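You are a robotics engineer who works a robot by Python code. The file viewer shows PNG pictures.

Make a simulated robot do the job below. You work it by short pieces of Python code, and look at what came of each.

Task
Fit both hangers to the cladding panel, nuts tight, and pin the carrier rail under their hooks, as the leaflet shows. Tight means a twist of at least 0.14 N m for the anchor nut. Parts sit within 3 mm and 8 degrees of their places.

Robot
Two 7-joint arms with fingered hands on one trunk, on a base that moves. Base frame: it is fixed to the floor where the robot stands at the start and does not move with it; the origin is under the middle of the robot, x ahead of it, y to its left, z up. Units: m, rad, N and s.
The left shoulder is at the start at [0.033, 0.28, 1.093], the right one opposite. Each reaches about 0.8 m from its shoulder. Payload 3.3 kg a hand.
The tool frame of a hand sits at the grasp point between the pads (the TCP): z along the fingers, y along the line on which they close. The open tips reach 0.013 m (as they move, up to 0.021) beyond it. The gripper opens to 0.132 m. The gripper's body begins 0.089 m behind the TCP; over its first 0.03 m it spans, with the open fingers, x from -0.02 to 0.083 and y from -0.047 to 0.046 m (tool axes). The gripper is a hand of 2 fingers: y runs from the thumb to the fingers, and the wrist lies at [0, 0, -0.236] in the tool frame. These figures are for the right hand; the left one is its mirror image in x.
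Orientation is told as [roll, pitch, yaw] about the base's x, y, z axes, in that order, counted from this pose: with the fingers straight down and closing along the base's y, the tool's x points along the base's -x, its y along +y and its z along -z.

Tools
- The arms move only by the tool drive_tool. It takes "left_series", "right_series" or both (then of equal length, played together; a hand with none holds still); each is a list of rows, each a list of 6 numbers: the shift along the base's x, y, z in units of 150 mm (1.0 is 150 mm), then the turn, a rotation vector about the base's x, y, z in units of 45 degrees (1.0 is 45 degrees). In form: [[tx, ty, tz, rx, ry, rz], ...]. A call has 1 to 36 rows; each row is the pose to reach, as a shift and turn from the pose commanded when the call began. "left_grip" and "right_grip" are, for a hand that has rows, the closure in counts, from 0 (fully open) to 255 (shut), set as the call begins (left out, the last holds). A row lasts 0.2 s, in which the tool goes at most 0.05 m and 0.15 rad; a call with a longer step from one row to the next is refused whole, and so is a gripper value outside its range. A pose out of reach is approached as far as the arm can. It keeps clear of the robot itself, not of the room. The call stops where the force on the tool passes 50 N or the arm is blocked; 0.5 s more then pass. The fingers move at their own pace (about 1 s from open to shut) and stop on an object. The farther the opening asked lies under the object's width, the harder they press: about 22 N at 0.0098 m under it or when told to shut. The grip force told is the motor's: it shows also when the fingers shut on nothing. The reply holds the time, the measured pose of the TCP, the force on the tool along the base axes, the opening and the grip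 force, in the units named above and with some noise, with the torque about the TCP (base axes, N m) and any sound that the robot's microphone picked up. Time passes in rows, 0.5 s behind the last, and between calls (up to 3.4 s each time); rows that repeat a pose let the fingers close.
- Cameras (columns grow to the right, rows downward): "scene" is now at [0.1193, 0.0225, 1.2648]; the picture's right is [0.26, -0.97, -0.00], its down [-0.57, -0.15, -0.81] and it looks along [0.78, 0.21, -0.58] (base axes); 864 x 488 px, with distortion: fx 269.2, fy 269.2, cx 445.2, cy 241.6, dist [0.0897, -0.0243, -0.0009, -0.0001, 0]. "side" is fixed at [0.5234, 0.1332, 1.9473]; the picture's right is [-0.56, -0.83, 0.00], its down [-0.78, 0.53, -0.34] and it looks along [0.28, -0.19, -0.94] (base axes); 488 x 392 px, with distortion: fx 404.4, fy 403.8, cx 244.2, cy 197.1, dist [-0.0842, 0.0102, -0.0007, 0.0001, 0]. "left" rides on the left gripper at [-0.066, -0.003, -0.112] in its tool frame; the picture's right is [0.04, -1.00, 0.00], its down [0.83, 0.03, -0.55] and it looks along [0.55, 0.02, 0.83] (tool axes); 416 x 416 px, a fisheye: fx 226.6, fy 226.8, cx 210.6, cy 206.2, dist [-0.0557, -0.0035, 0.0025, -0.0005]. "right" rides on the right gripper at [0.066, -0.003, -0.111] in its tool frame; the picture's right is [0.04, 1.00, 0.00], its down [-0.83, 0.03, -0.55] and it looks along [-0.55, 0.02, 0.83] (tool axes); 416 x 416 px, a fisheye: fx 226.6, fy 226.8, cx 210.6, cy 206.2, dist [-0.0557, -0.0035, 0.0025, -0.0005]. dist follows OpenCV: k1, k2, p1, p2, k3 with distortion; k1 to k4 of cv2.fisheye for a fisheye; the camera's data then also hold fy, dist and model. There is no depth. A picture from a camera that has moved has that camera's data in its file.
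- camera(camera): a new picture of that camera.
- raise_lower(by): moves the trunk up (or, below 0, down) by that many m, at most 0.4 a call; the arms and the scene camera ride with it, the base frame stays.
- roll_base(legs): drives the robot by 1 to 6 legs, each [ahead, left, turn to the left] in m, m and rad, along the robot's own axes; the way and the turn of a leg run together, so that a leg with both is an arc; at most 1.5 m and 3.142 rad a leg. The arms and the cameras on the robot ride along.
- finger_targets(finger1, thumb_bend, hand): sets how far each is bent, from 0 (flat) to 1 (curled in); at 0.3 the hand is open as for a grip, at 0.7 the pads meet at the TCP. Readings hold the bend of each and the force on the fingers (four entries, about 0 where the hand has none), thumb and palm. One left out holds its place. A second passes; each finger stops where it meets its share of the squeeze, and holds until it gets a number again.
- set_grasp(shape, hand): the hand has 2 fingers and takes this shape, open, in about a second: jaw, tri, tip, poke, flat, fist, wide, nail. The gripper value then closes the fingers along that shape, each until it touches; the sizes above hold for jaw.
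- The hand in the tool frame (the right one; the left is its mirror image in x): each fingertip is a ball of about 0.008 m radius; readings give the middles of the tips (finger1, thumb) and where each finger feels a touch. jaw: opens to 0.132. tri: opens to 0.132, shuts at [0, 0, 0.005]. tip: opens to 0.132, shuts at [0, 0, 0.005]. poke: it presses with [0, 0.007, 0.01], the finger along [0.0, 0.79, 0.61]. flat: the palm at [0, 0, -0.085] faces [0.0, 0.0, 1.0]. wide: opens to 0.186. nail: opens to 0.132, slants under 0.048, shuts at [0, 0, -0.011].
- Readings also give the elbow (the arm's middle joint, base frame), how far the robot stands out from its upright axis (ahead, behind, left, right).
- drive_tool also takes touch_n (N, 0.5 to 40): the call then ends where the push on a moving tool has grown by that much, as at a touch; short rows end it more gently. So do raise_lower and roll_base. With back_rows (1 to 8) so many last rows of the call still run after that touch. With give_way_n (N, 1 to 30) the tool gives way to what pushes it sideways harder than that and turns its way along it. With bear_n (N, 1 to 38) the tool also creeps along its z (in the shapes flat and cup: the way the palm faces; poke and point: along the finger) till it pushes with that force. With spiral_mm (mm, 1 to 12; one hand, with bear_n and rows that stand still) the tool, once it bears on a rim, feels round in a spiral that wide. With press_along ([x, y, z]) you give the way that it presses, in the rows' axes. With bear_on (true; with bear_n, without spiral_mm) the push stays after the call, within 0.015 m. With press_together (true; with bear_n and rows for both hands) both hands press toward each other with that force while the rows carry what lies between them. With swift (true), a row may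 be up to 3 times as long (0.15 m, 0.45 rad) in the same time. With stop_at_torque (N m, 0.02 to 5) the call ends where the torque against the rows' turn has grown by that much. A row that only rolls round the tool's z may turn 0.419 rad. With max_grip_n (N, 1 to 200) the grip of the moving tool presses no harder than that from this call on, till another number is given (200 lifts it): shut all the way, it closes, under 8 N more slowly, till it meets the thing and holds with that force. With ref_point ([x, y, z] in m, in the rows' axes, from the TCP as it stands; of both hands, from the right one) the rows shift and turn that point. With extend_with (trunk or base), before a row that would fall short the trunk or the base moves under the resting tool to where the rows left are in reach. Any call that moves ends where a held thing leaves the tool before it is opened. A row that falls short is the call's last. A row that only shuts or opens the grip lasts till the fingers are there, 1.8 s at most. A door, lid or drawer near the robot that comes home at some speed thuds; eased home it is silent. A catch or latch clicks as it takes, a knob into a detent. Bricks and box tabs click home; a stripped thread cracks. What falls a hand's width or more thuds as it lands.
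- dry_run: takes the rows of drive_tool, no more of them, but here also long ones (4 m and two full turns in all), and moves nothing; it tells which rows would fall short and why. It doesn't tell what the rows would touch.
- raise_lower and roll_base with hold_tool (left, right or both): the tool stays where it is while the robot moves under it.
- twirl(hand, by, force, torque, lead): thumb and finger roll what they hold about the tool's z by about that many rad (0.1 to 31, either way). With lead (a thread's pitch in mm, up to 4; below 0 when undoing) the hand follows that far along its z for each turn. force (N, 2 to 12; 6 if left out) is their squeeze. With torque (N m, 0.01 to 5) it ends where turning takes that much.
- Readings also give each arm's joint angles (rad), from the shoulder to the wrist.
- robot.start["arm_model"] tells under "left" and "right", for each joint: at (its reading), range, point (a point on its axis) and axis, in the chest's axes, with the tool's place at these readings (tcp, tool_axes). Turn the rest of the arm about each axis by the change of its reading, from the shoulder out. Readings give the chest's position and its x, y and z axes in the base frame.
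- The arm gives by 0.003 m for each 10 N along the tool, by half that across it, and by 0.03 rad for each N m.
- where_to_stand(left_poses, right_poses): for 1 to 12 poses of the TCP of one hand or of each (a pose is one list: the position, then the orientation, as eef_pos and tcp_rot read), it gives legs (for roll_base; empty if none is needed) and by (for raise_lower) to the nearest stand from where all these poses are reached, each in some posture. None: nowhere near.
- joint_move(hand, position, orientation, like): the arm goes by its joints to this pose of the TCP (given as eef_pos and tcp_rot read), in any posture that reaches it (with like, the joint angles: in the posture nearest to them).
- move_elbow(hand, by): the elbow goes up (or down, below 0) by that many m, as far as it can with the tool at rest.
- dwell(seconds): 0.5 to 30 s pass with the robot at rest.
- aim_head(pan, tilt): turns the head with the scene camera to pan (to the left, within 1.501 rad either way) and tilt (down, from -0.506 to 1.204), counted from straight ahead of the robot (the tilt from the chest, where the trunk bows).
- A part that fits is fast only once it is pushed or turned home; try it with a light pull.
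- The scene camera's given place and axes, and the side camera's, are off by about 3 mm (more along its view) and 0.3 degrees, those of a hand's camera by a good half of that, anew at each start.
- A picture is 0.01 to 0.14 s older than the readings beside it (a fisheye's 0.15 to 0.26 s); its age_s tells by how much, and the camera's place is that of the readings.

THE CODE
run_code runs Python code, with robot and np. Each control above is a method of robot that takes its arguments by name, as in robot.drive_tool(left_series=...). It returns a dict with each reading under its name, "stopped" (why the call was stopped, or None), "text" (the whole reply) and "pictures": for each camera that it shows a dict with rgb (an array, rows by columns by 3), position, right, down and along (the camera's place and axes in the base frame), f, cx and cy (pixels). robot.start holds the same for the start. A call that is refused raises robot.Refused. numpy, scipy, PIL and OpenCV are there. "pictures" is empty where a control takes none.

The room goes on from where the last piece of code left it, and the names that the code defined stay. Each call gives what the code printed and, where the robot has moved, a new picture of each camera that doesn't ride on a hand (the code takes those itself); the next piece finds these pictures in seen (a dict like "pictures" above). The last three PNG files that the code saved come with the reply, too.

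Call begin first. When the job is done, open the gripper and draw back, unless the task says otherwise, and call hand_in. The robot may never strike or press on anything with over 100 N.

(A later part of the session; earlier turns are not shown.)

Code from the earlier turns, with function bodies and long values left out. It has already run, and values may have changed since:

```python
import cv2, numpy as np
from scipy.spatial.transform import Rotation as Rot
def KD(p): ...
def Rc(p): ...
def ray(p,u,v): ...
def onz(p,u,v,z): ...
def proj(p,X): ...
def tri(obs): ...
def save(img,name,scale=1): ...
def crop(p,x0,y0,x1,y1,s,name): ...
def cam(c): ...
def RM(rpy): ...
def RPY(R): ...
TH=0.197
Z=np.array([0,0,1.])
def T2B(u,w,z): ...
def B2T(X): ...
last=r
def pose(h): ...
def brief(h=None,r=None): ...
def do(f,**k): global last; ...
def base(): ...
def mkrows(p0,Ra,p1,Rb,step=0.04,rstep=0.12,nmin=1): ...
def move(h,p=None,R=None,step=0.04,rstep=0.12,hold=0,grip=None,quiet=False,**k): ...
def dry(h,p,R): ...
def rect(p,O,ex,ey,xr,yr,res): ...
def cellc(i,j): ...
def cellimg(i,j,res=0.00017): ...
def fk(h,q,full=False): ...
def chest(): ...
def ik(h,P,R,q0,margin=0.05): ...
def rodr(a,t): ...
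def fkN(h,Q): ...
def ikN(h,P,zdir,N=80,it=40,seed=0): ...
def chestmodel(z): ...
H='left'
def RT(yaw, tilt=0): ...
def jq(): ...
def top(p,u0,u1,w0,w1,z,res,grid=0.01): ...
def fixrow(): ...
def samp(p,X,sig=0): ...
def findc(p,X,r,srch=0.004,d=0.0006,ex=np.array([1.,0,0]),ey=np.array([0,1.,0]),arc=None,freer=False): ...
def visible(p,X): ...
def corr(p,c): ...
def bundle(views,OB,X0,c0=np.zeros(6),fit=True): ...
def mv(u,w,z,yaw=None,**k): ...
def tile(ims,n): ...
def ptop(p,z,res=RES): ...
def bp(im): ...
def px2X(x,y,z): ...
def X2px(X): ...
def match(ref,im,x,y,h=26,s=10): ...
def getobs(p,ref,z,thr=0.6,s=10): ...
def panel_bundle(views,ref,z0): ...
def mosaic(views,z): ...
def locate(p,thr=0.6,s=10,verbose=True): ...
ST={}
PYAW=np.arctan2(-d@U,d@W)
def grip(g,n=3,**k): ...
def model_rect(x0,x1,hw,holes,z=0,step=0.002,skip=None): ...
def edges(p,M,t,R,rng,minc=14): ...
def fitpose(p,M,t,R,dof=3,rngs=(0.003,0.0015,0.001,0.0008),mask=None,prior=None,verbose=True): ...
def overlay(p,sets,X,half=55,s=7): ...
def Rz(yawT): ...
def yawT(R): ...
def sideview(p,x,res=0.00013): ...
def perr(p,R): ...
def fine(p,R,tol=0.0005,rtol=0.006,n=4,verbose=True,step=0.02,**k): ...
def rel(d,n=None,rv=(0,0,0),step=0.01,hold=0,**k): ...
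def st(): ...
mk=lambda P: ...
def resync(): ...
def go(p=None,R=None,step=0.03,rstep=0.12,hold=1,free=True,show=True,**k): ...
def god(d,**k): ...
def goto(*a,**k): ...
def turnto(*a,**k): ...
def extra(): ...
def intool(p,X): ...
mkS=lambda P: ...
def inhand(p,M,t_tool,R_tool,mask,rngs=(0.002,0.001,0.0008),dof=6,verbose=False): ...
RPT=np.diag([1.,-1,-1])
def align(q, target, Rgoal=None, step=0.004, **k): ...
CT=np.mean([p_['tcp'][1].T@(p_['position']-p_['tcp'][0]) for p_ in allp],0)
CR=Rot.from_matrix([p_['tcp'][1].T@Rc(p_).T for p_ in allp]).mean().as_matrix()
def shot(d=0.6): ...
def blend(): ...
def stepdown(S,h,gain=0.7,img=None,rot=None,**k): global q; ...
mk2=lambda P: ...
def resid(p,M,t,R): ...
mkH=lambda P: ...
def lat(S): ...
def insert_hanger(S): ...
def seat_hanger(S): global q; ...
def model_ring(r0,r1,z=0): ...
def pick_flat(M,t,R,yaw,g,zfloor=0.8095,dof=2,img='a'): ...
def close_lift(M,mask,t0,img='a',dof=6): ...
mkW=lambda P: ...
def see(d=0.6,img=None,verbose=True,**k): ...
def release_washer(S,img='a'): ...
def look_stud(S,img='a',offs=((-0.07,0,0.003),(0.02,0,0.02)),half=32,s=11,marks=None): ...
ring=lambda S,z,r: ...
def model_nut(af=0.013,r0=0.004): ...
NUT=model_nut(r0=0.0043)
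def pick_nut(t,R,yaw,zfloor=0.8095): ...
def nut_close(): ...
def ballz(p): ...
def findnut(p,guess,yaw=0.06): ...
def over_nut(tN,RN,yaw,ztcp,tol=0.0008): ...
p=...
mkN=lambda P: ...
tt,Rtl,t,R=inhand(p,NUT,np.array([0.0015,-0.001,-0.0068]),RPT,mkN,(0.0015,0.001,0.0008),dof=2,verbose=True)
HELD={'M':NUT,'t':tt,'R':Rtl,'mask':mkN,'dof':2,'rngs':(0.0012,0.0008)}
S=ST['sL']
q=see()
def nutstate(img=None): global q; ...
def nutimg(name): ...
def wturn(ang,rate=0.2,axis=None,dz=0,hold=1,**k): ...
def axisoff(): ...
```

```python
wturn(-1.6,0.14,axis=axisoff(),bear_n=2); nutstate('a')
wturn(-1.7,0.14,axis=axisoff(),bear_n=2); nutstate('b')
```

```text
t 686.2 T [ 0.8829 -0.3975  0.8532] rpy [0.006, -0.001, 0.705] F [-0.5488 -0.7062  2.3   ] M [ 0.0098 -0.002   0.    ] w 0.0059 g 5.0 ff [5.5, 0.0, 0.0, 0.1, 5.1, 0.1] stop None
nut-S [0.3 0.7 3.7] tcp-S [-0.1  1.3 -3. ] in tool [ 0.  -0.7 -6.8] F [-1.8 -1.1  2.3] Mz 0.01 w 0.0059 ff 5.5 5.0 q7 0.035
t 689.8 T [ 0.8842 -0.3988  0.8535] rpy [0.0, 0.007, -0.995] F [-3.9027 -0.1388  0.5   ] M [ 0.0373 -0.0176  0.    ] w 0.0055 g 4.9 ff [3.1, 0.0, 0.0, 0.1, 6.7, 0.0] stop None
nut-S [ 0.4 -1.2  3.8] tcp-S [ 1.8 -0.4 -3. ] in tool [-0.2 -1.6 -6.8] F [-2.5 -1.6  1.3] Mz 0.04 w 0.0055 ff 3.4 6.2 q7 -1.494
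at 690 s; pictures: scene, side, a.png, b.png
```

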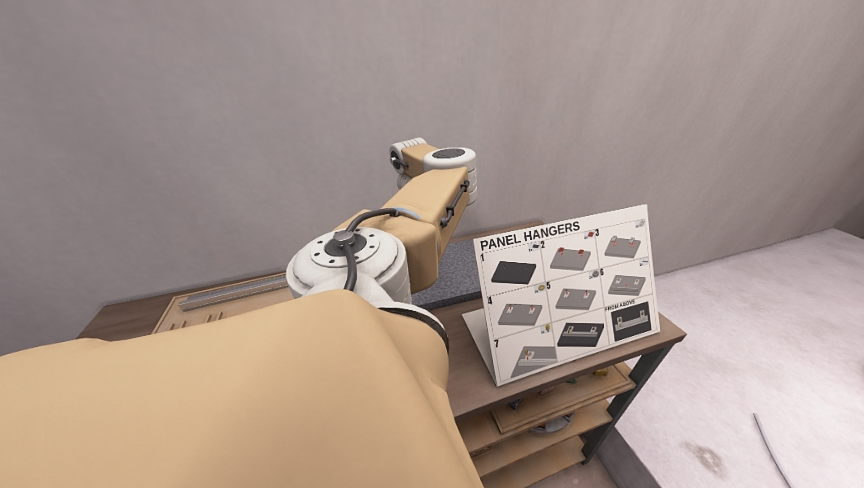

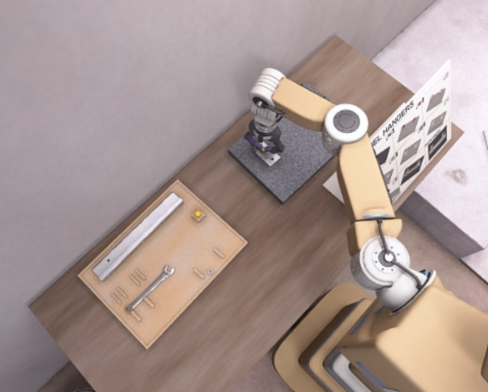

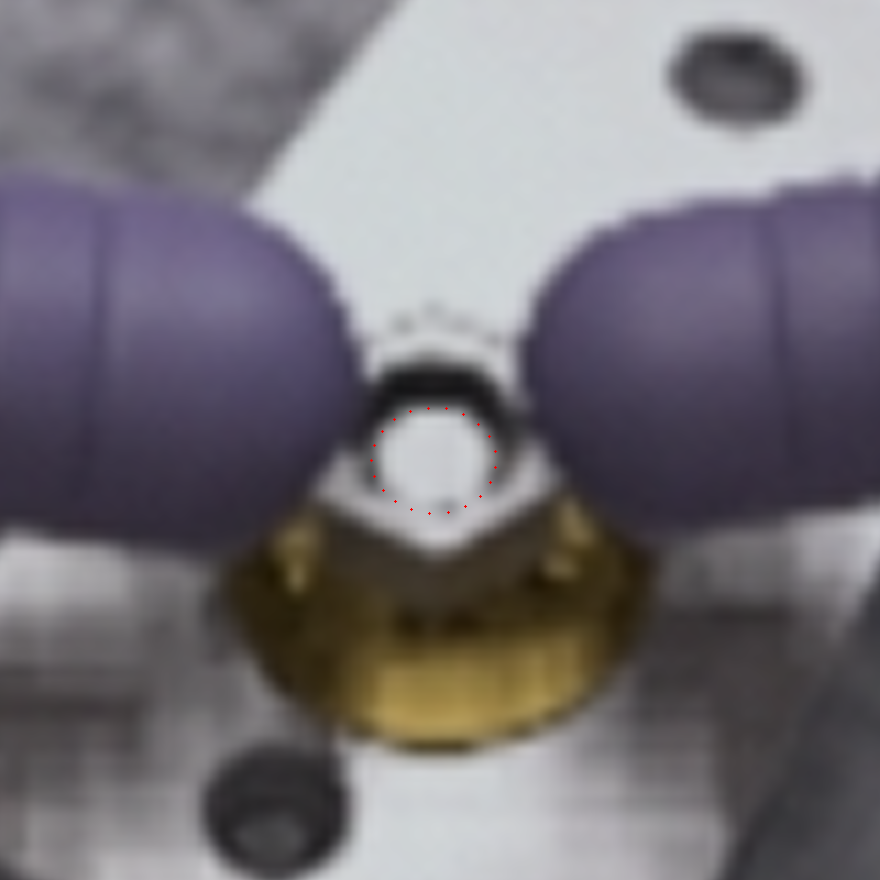

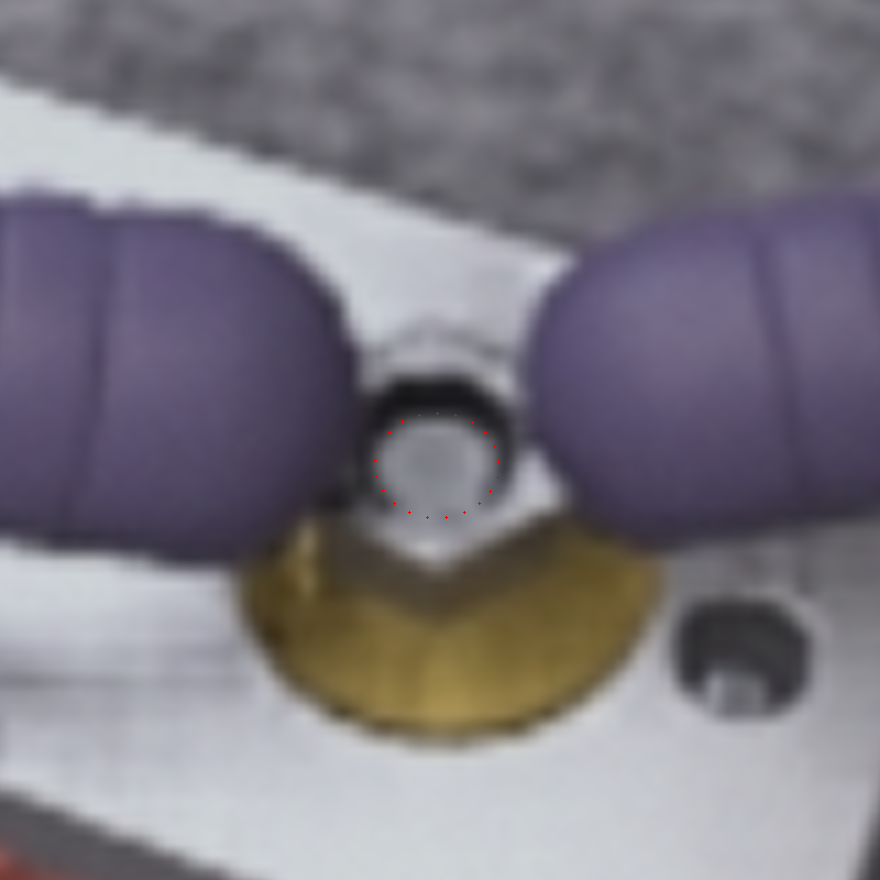

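```python
jq()
def nutfit(q,h0,yaw0=None):
    # nut centred on the stud axis: search height and hex angle
    best=[]
    a=np.linspace(0,2*np.pi,48,endpoint=False)
    hs=np.arange(h0-0.003,h0+0.003,0.0002); ys=np.arange(0,np.pi/3,0.035)
    Mh=(NUT[0][:36],NUT[1][:36])
    sc=np.zeros((len(hs),len(ys)))
    for j,y in enumerate(ys):
        R=Rz(y); P=Mh[0]@R.T; N=Mh[1]@R.T
        X=S+hs[:,None,None]*Z+P[None]
        d=samp(q,X+0.0005*N)-samp(q,X-0.0005*N)
        sc[:,j]=np.sqrt(np.linalg.norm(d,axis=-1)).mean(1)
    i,j=np.unravel_index(sc.argmax(),sc.shape)
    return hs[i],ys[j],sc.max()
def nutshow(q,h,y,name,half=36,s=11):
    im=overlay(q,[(NUT[0]@Rz(y).T+S+h*Z,(0,255,0)),(ring(S,S[2],0.0032),(255,0,0))],S,half,s)
    if name: save(im,name)
    return im
def curyaw():
    y0=(RPY(pose(H)[1])[2]-TH); q7=last['left_joint angles'][6]
    return y0+2*np.pi*np.round((q7+0.7-y0)/(2*np.pi))
print('yaw now',curyaw()); ynut=curyaw()
god(0*Z,hold=3,left_grip=208)
q=locate(shot(),verbose=False)
def tcpq(q): Rt=Rc(q).T@CR.T; return (q['position']-Rt@CT,Rt)
q['tcp']=tcpq(q)
h,y,s=nutfit(q,0.002); print(h,y,ynut%(np.pi/3),s); nutshow(q,h,y,'a')
wturn(4*np.pi/3+0.55,0.35,axis=axisoff()); jq()
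q=locate(shot(),verbose=False); q['tcp']=tcpq(q); print(B2T(q['tcp'][0]-S)*1e3)
h,y,s=nutfit(q,0.002); print(h,y,s); nutshow(q,h,y,'b')
```

```text
q [1.606, 0.834, 1.67, 1.038, 1.485, 0.058, -1.494] elbowT [ 0.6839 -0.4267  1.1809] chestz 1.1793
yaw now -1.193
t 692.0 T [ 0.8838 -0.3988  0.8535] rpy [-0.001, 0.007, -0.994] F [ 0.1176  0.0785 -0.5   ] M [-0.0118 -0.0078  0.03  ] w 0.0225 g 0.1 ff [0.0, 0.0, 0.1, 0.1, 0.0, 0.2] stop None
0.0026 0.9100000000000001 0.9013951023931952 8.200443267822266
t 696.2 T [ 0.8829 -0.4009  0.8537] rpy [0.001, -0.002, -2.537] F [ 0.4708 -0.1959  0.1   ] M [ 0.0157 -0.0235  0.02  ] w 0.0237 g 0.1 ff [0.0, 0.1, 0.0, 0.0, 0.1, 0.0] stop None
q [2.567, 0.974, 2.183, 1.414, 0.096, 0.635, 2.372] elbowT [ 0.7045 -0.3444  1.2932] chestz 1.1794
[-1.142  -1.3643 -3.7738]
0.0015999999999999999 0.9100000000000001 9.14559555053711
at 697 s; pictures: scene, side, a.png, b.png
```

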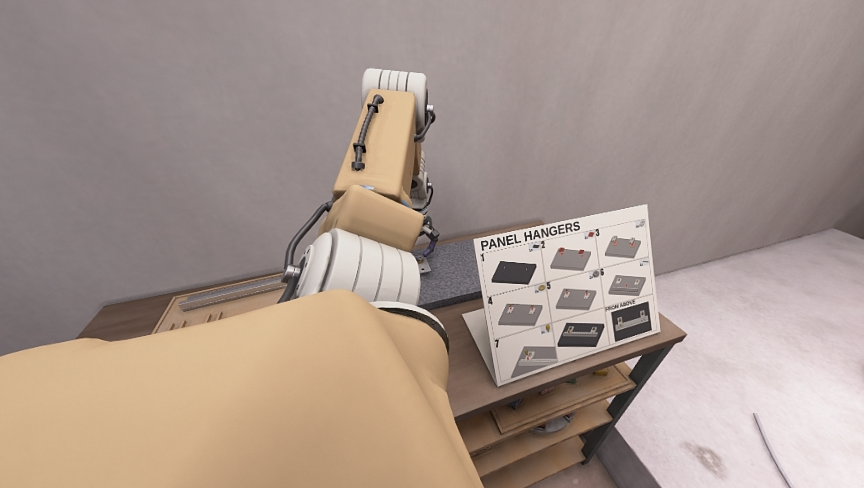

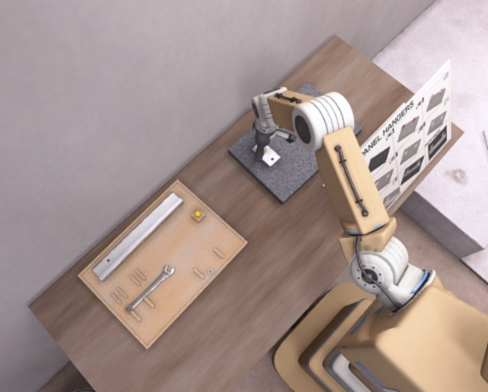

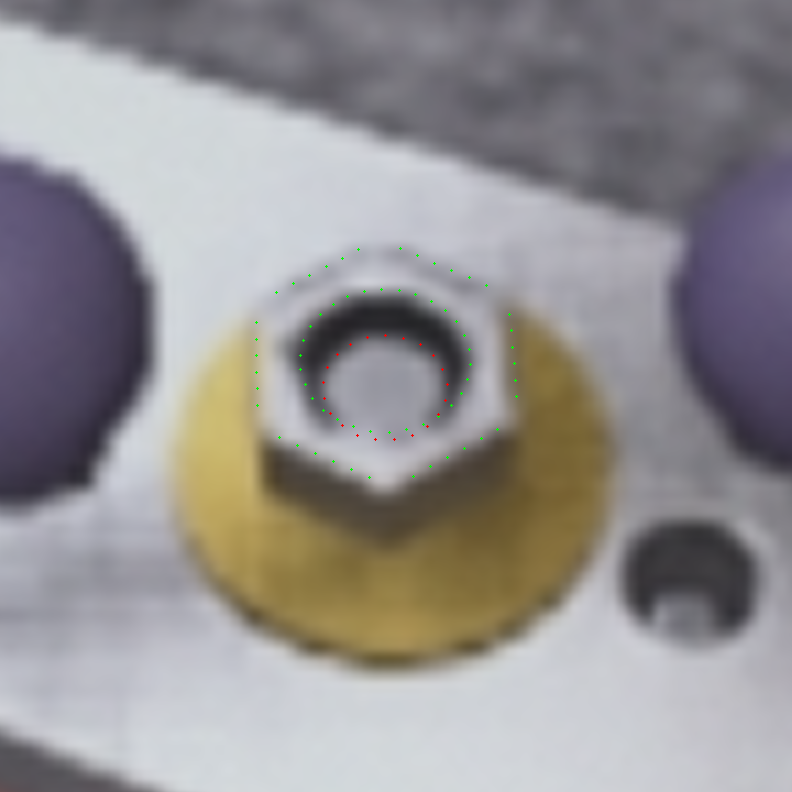

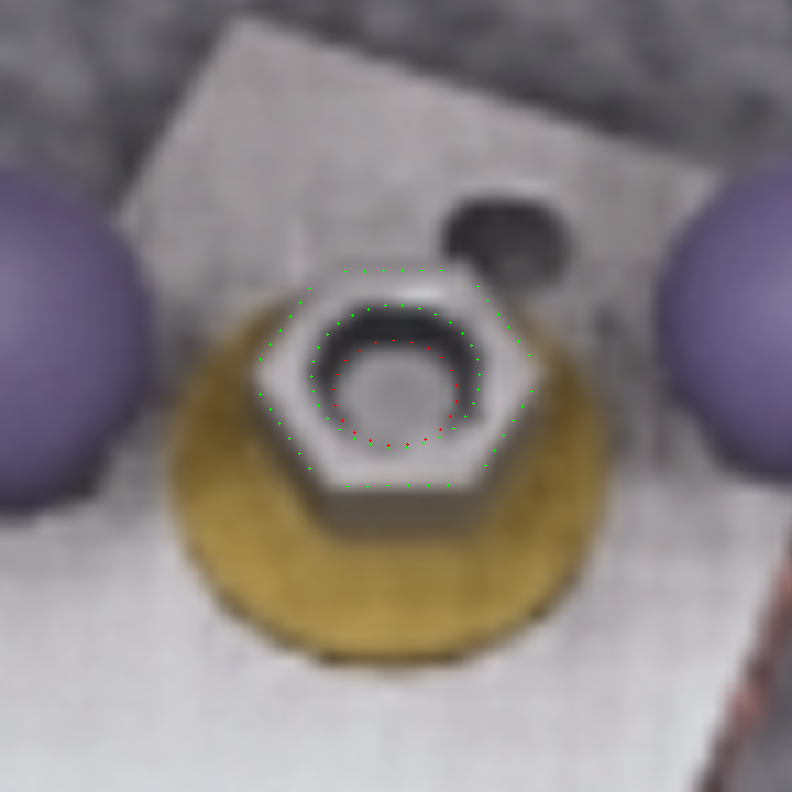

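```python
def look(d=0.5):
    global q
    q=locate(shot(d),verbose=False); q['tcp']=tcpq(q); return q
def regrip_pose(h,y,ymax=3.65,zoff=-0.0072,tol=0.0009):
    yaw=y+np.floor((ymax-y)/(np.pi/3))*np.pi/3
    d=yaw-curyaw()
    if abs(d)>0.03: 
        n=int(np.ceil(abs(d)/0.35)); rows=[[0,0,0,0,0,d*(i/n)/(np.pi/4)] for i in range(1,n+1)]
        do('drive_tool',left_series=rows,ref_point=[float(x) for x in axisoff()]); resync(); look()
    for i in range(5):
        P,Rt=q['tcp']; ym=np.mean([x[1] for x in last['left_fingertips']])
        e=S+(h+zoff)*Z-(P+Rt[:,1]*ym); er=Rot.from_matrix(RT(yaw)@Rt.T).as_rotvec()
        if np.linalg.norm(e[:2])<tol and abs(e[2])<0.0007 and np.linalg.norm(er)<0.02: break
        rel(e*0.75,rv=er*0.75,hold=1); look()
    resync(); print('  regrip yaw %.2f off'%yaw,np.round(B2T(e)*1e3,1),'tries',i)
    return yaw
def stroke(h,y,ang=-np.pi,force=6,tq=0.07,rate=0.2):
    regrip_pose(h,y)
    god(0*Z,hold=4,left_grip=255,max_grip_n=force,show=False); look()
    w0=last['left_width']; y0=curyaw()
    r=wturn(ang,rate,axis=axisoff(),dz=ang/(2*np.pi)*0.00125,stop_at_torque=tq)
    y1=curyaw(); look(); m=last['left_ft_torque'][2]
    god(0*Z,hold=2,left_grip=208,show=False); look()
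    hn,yn,s=nutfit(q,h-0.0006)
    print('turned %.2f w0 %.4f Mz %.3f -> h %.1f hex %.2f (hand %.2f) elbow z %.3f'%(y1-y0,w0,m,hn*1e3,yn,y1%(np.pi/3),last['left_elbow'][2]))
    return hn,yn,r
h=0.0018; ims=[]
for k in range(2):
    h_,y,r=stroke(h,y); h=h-0.000625; ims.append(nutshow(q,h_,y,None))
    if r['stopped']: break
save(np.hstack(ims),'a')
```

```text
regrip yaw 3.00 off [-0.  -0.7 -0.3] tries 2
t 706.3 T [ 0.8855 -0.3986  0.852 ] rpy [-0.003, 0.0, 0.065] F [-1.4506 -1.6479  1.1   ] M [-0.0471 -0.0314  0.    ] w 0.0077 g 6.0 ff [4.8, 0.0, 0.1, 0.1, 7.2, 0.0] stop None
turned -3.13 w0 0.0074 Mz 0.020 -> h 2.6 hex 0.95 (hand 0.92) elbow z 1.214
  regrip yaw 3.04 off [ 0.8  0.3 -0.2] tries 3
t 721.2 T [ 0.8854 -0.3987  0.8509] rpy [0.001, 0.001, 0.09] F [-0.6267 -2.1183  2.5   ] M [-0.002  -0.0098  0.03  ] w 0.0074 g 6.3 ff [4.3, 0.0, 0.1, 0.0, 7.0, 0.1] stop None
turned -3.15 w0 0.0081 Mz -0.010 -> h 1.8 hex 0.98 (hand 0.94) elbow z 1.209
at 724 s; pictures: scene, side, a.png
```

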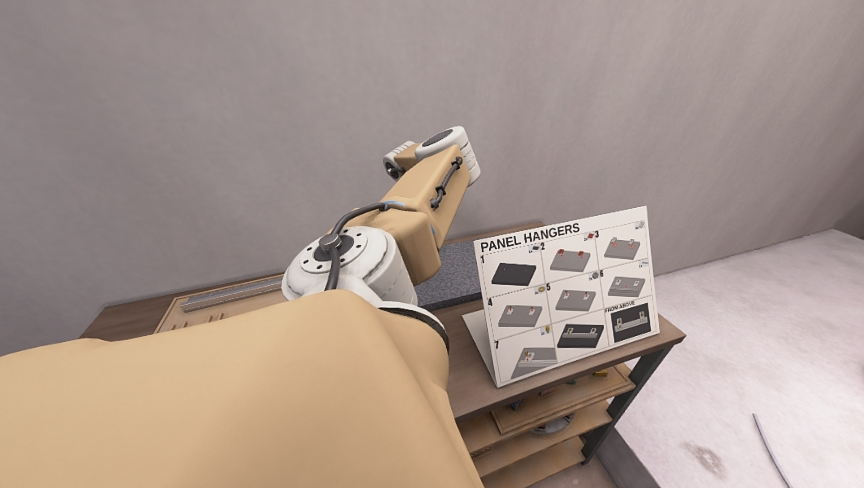

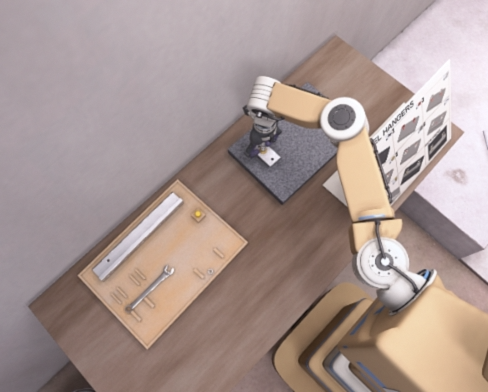

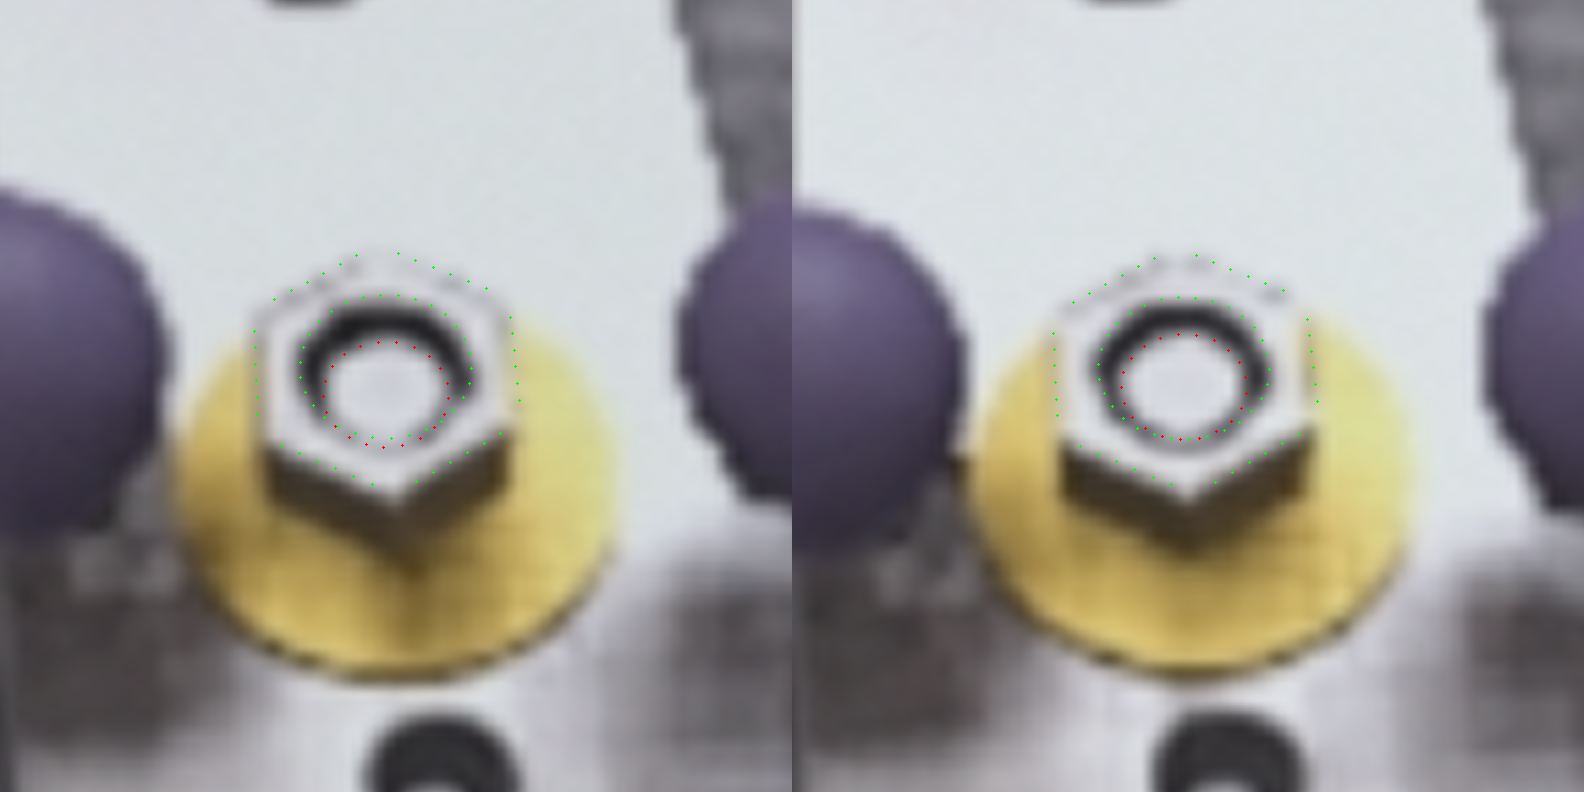

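```python
ims=[]
for k in range(4):
    h_,y,r=stroke(h,y); h=h-0.000625; ims.append(nutshow(q,h,y,None,30,9))
    if r['stopped']: break
save(tile(ims,2),'a'); print(h)
```

```text
regrip yaw 3.07 off [-0.1 -0.2 -0.1] tries 3
t 736.3 T [ 0.8826 -0.3983  0.8506] rpy [0.002, 0.005, 0.135] F [-3.7065 -0.178   2.7   ] M [-0.0196  0.0039  0.    ] w 0.0084 g 5.6 ff [5.2, 0.1, 0.0, 0.1, 6.6, 0.1] stop None
turned -3.13 w0 0.0082 Mz 0.010 -> h 1.4 hex 0.98 (hand 0.99) elbow z 1.208
  regrip yaw 3.07 off [ 0.2  0.1 -0.6] tries 2
t 749.7 T [ 0.8846 -0.3973  0.8492] rpy [0.002, -0.004, 0.124] F [-2.6669 -0.5894  2.1   ] M [ 0.0177 -0.0137  0.05  ] w 0.008 g 6.2 ff [5.4, 0.0, 0.0, 0.0, 6.1, 0.1] stop None
turned -3.15 w0 0.0074 Mz 0.010 -> h 0.7 hex 0.98 (hand 0.97) elbow z 1.212
  regrip yaw 3.07 off [-0.3  0.1 -0.4] tries 1
t 763.8 T [ 0.8831 -0.3984  0.849 ] rpy [-0.001, 0.003, 0.133] F [1.0388 1.6282 0.    ] M [ 0.0372  0.0334 -0.03  ] w 0.0084 g 6.1 ff [6.3, 0.0, 0.0, 0.0, 4.2, 0.1] stop None
turned -3.14 w0 0.0085 Mz 0.000 -> h 0.3 hex 0.00 (hand 0.98) elbow z 1.215
  regrip yaw 3.14 off [ 0.  -0.1 -0.4] tries 1
t 776.3 T [ 0.8846 -0.3984  0.8481] rpy [0.003, 0.002, 0.195] F [-1.47   -2.2559  2.1   ] M [-0.0314 -0.0039  0.06  ] w 0.0081 g 5.9 ff [4.0, 0.0, 0.0, 0.1, 6.5, 0.0] stop None
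turned -3.14 w0 0.0084 Mz 0.100 -> h -0.3 hex 0.07 (hand 1.05) elbow z 1.210
-0.0019500000000000003
at 779 s; pictures: scene, side, a.png
```

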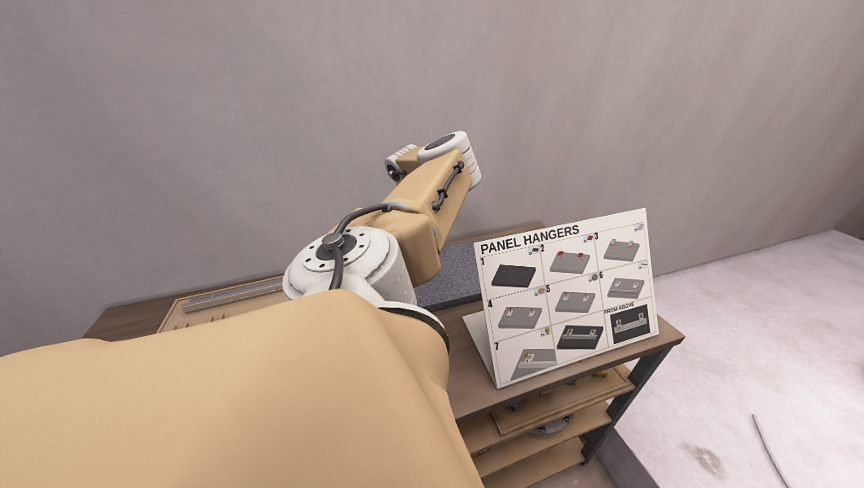

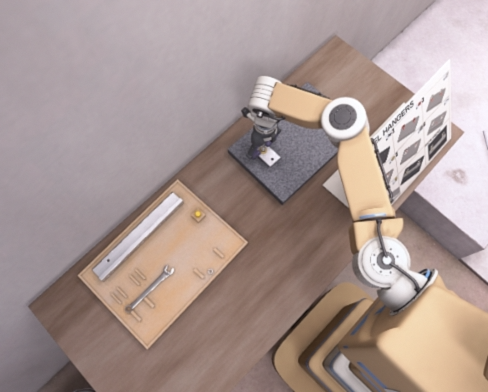

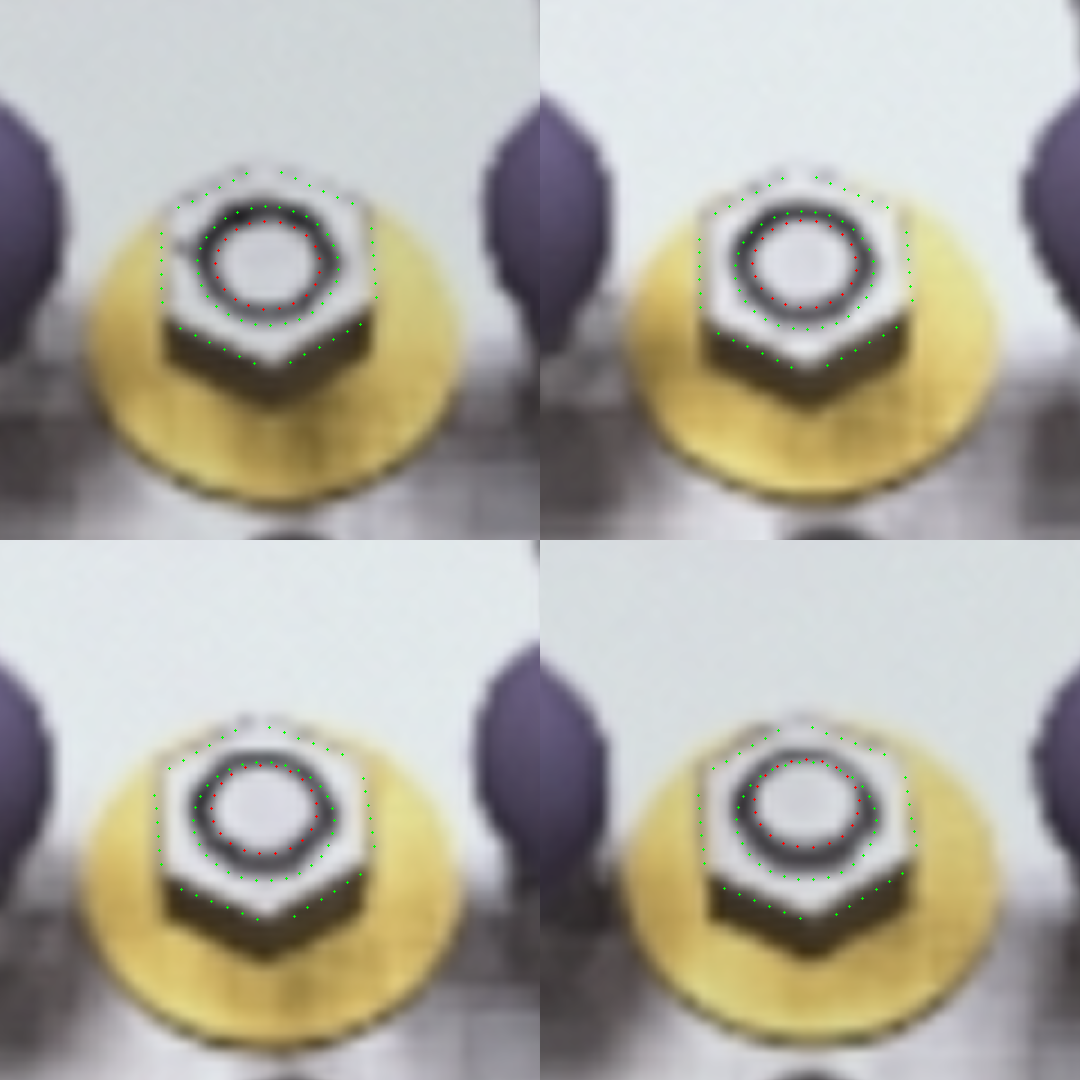

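```python
h=-0.0012
regrip_pose(h,0.02)
r=do('dwell',seconds=2); print(r['text']); print([k for k in r if k not in ('pictures','text')])
def torque(n=10):
    v=[];f=[]
    for i in range(n):
        r=do('dwell',seconds=0.5); v.append(B2T(r['left_ft_torque'])); f.append(B2T(r['left_wrist_force']))
    v=np.array(v); return v.mean(0),v.std(0)[2]/np.sqrt(n),np.mean(f,0)
T0=torque(16); print(T0)
```

```text
regrip yaw 3.16 off [-0.3  0.4  0.7] tries 1
clock: 784.8
left_eef_pos: [0.9451, -0.219, 0.8476]
left_tcp_rot: [-0.002, 0.005, -2.922]
left_wrist_force: [-0.5, -1.3, 0.0]
left_mean force: [0.21, 0.1, -0.01]
left_ft_torque: [-0.01, -0.03, 0.01]
left_width: 0.0241
left_grasp_force: 0.0
left_shape: nail
left_bend: [0.68, 0.51]
left_finger forces: [0.1, 0.1, 0.0, 0.0, 0.0, 0.1]
left_fingertips: [[0.0001, 0.0194, -0.0113], [-0.0007, -0.0213, -0.0122]]
left_joint angles: [2.395, 0.951, 2.159, 1.384, 0.319, 0.599, 2.124]
left_elbow: [0.7609, -0.2217, 1.2866]
right_eef_pos: [0.0778, -0.5874, 1.141]
right_tcp_rot: [0.01, 0.004, -1.367]
right_wrist_force: [-0.3, -0.1, -0.1]
right_mean force: [0.0, -0.01, -0.06]
right_ft_torque: [-0.02, -0.02, -0.02]
right_width: 0.1322
right_grasp_force: 0.0
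right_shape: jaw
right_bend: [0.29, 0.29]
right_finger forces: [0.0, 0.1, 0.1, 0.0, 0.0, 0.0]
right_fingertips: [[-0.0002, 0.0752, 0.0044], [-0.0003, -0.0746, 0.0051]]
right_joint angles: [2.569, 0.312, -2.077, 1.593, -1.447, 0.909, 1.089]
right_elbow: [-0.09, -0.4428, 1.4145]
trunk travel left (down, up): [-0.471, 0.29]
robot x, y, heading: [0.2118, -0.1835, -1.377]
stands out: [0.422, 0.298, 0.76, 0.414]
chest position: [0.2155, -0.1916, 1.1869]
chest axes: [[0.1908, -0.9812, -0.0305], [0.9816, 0.1909, -0.002], [0.0078, -0.0295, 0.9995]]
head pan, tilt: [1.248, 0.6]
['stopped', 'clock', 'left_eef_pos', 'left_tcp_rot', 'left_wrist_force', 'left_mean force', 'left_ft_torque', 'left_width', 'left_grasp_force', 'left_shape', 'left_bend', 'left_finger forces', 'left_fingertips', 'left_joint angles', 'left_elbow', 'right_eef_pos', 'right_tcp_rot', 'right_wrist_force', 'right_mean force', 'right_ft_torque', 'right_width', 'right_grasp_force', 'right_shape', 'right_bend', 'right_finger forces', 'right_fingertips', 'right_joint angles', 'right_elbow', 'trunk travel left (down, up)', 'robot x, y, heading', 'stands out', 'chest position', 'chest axes', 'head pan, tilt']
(array([ 0.0034, -0.0051,  0.0019]), np.float64(0.004938587696649722), array([-0.0025,  0.0196, -0.2375]))
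at 793 s; pictures: scene, side
```

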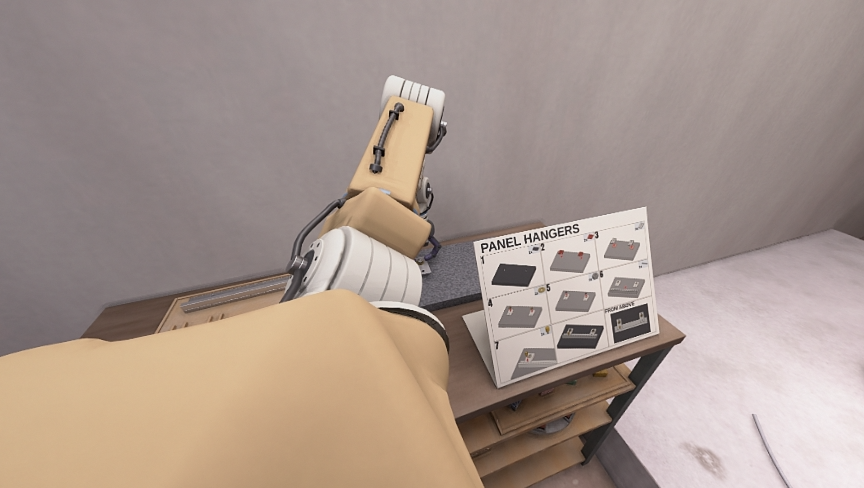

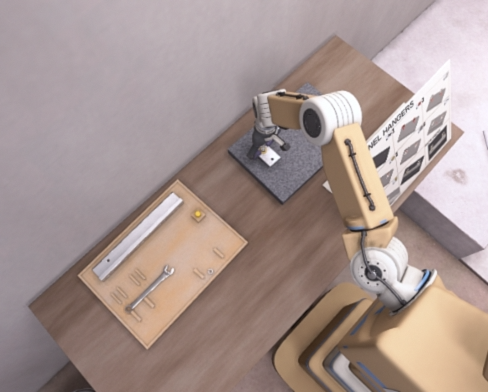

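```python
look(); regrip_pose(h,0.02,zoff=-0.008)
god(0*Z,hold=6,left_grip=255,max_grip_n=20); look(); print(last['left_fingertips'],torque(6))
ims=[overlay(q,[],S,36,8)]
def tighten(n,d=-0.12,goal=0.20):
    tot=0
    for i in range(n):
        r=do('drive_tool',left_series=[[0,0,0,0,0,d*k/3/(np.pi/4)] for k in (1,2,3)],ref_point=[float(x) for x in axisoff()]); resync(); tot+=d
        look(); m=torque(6); print('turn %.2f yaw %.3f Mz %.3f +-%.3f'%(tot,curyaw(),m[0][2],m[1]),'F',np.round(m[2],1),'w',last['left_width'],'ff',last['left_finger forces'][0],last['left_finger forces'][4],r['stopped'])
        ims.append(overlay(q,[],S,36,8))
        if m[0][2]>goal or r['stopped']: break
tighten(5)
save(tile(ims,3),'a')
```

```text
regrip yaw 3.16 off [-0.2  0.3 -0.1] tries 0
t 796.2 T [ 0.8845 -0.4012  0.8489] rpy [-0.004, 0.005, -2.92] F [-0.5295 -0.0983  3.2   ] M [0.0196 0.0471 0.02  ] w 0.0067 g 17.6 ff [13.7, 0.1, 0.1, 0.0, 14.0, 0.0] stop None
[[0.0, 0.011, -0.0108], [-0.0004, -0.0128, -0.0122]] (array([ 0.0242, -0.015 ,  0.0183]), np.float64(0.004356774205932812), array([ 0.0427, -0.5524,  3.1667]))
turn -0.12 yaw 3.042 Mz 0.012 +-0.004 F [-0.   1.1  3.5] w 0.0063 ff 17.0 19.4 None
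turn -0.24 yaw 2.927 Mz 0.063 +-0.004 F [ 1.7 -0.7  2.9] w 0.0062 ff 18.2 19.0 None
turn -0.36 yaw 2.798 Mz 0.067 +-0.009 F [2.9 0.2 0.9] w 0.0054 ff 16.9 19.7 None
turn -0.48 yaw 2.680 Mz 0.062 +-0.008 F [ 2.4 -1.1  2.2] w 0.0054 ff 17.7 19.2 None
turn -0.60 yaw 2.566 Mz 0.093 +-0.010 F [3.3 1.  3.3] w 0.0055 ff 16.9 21.1 None
at 822 s; pictures: scene, side, a.png
```

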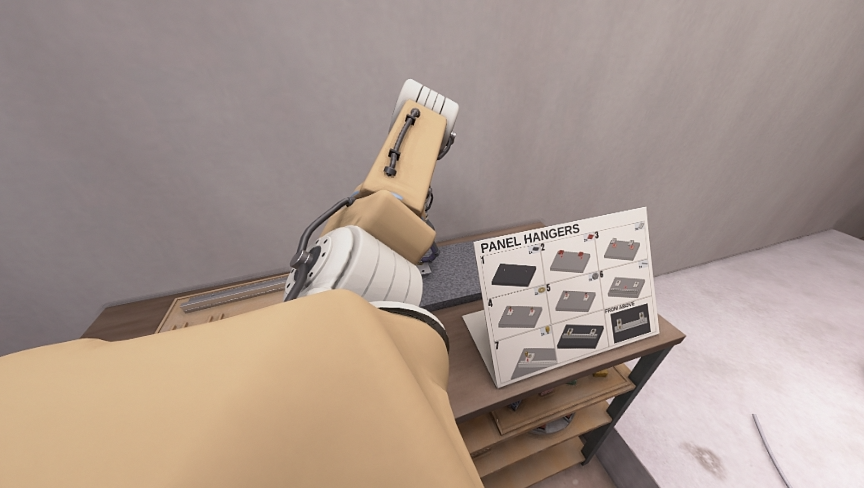

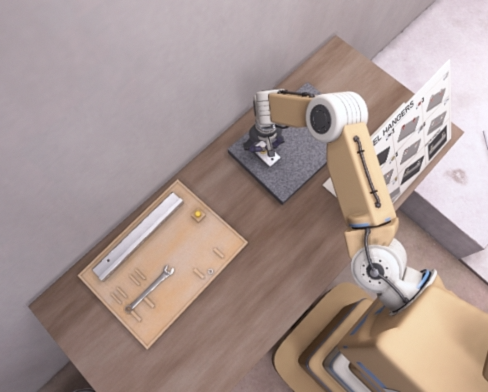

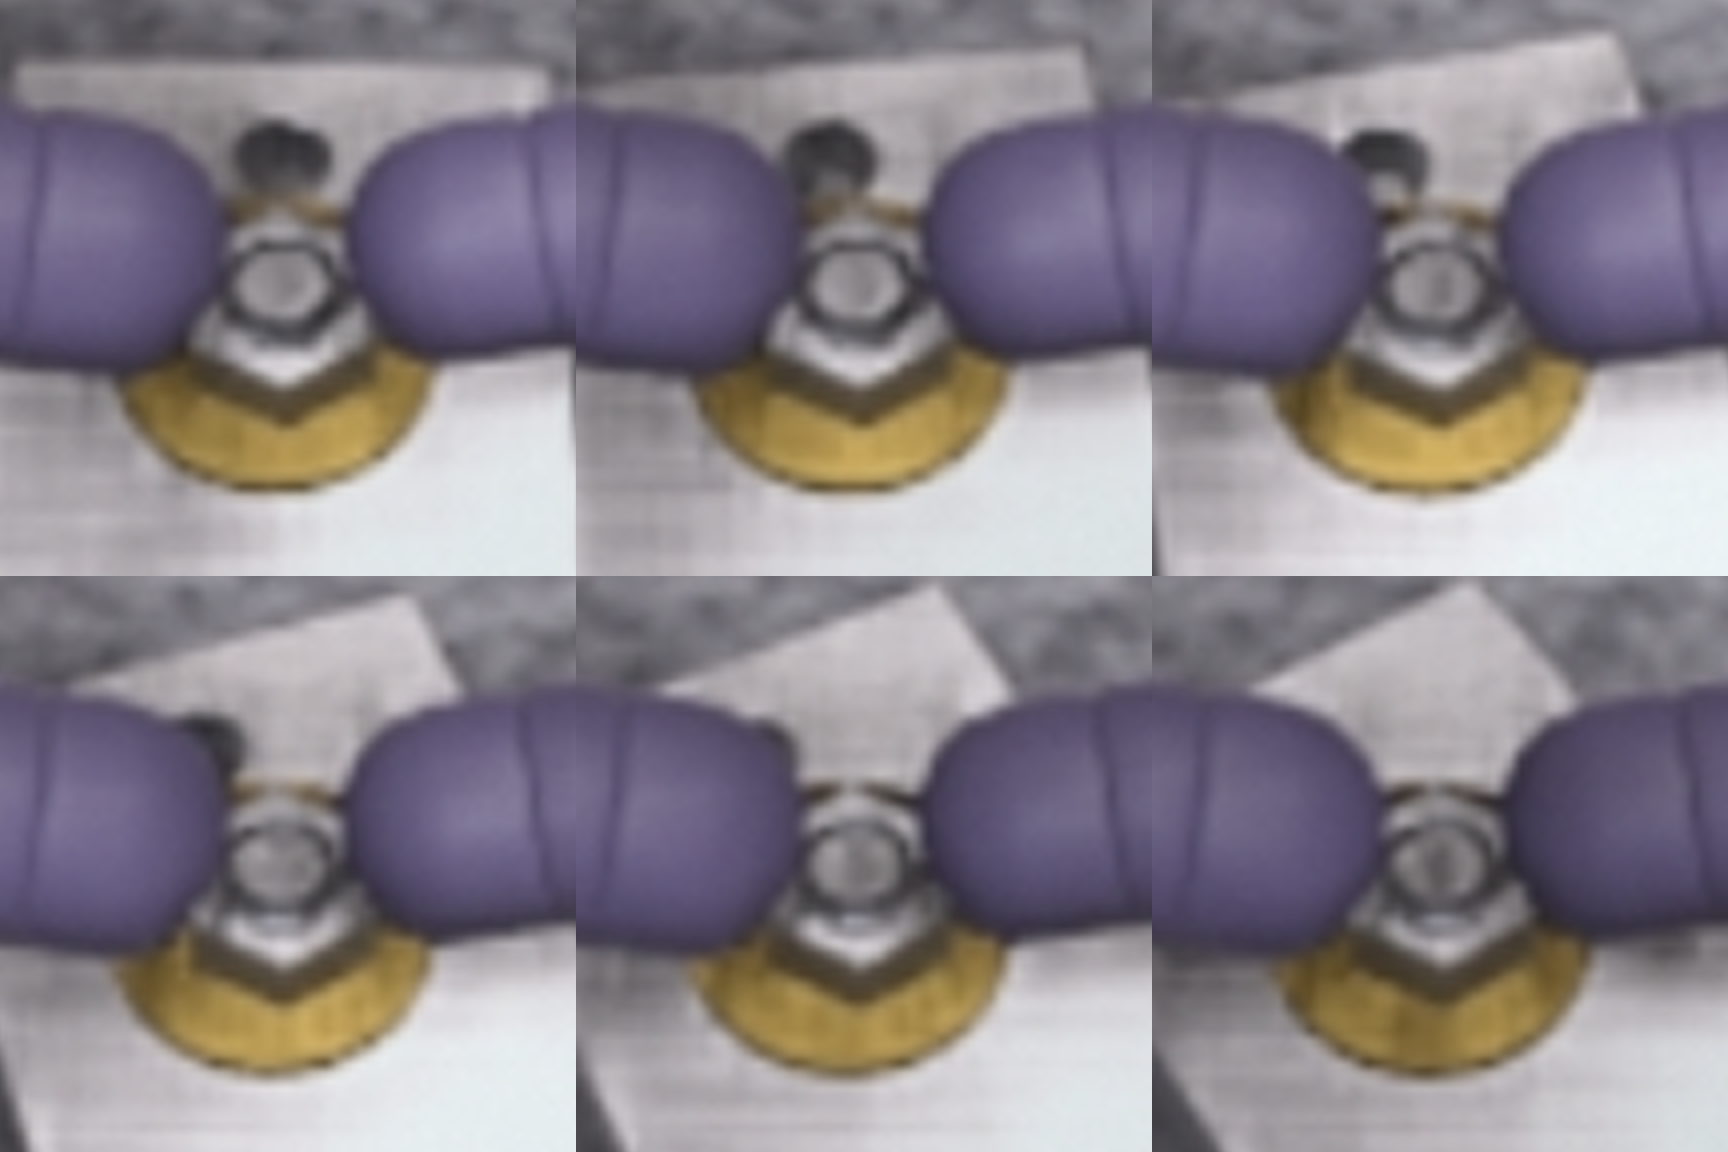

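```python
ims=[]
tighten(9,goal=0.19)
save(tile(ims[-6:],3),'a')
```

```text
turn -0.12 yaw 2.443 Mz 0.102 +-0.010 F [ 1.6 -1.8  2.7] w 0.0055 ff 18.1 19.6 None
turn -0.24 yaw 2.325 Mz 0.107 +-0.007 F [-0.9 -0.6  3.2] w 0.0055 ff 18.5 19.3 None
turn -0.36 yaw 2.205 Mz 0.127 +-0.006 F [ 1.9 -1.4  2.8] w 0.0055 ff 17.6 20.6 None
turn -0.48 yaw 2.085 Mz 0.148 +-0.007 F [ 2.  -1.9  2.7] w 0.0055 ff 17.7 20.6 None
turn -0.60 yaw 1.966 Mz 0.178 +-0.005 F [-1.  -0.7  3.2] w 0.0055 ff 18.9 19.6 None
turn -0.72 yaw 1.845 Mz 0.183 +-0.004 F [ 0.1 -1.7  2.6] w 0.0055 ff 19.0 19.9 None
turn -0.84 yaw 1.724 Mz 0.187 +-0.009 F [-1.2 -1.4  5.9] w 0.0057 ff 20.3 21.4 None
turn -0.96 yaw 1.605 Mz 0.190 +-0.012 F [-1.6 -2.4  6.1] w 0.0057 ff 21.1 21.6 None
at 858 s; pictures: scene, side, a.png
```

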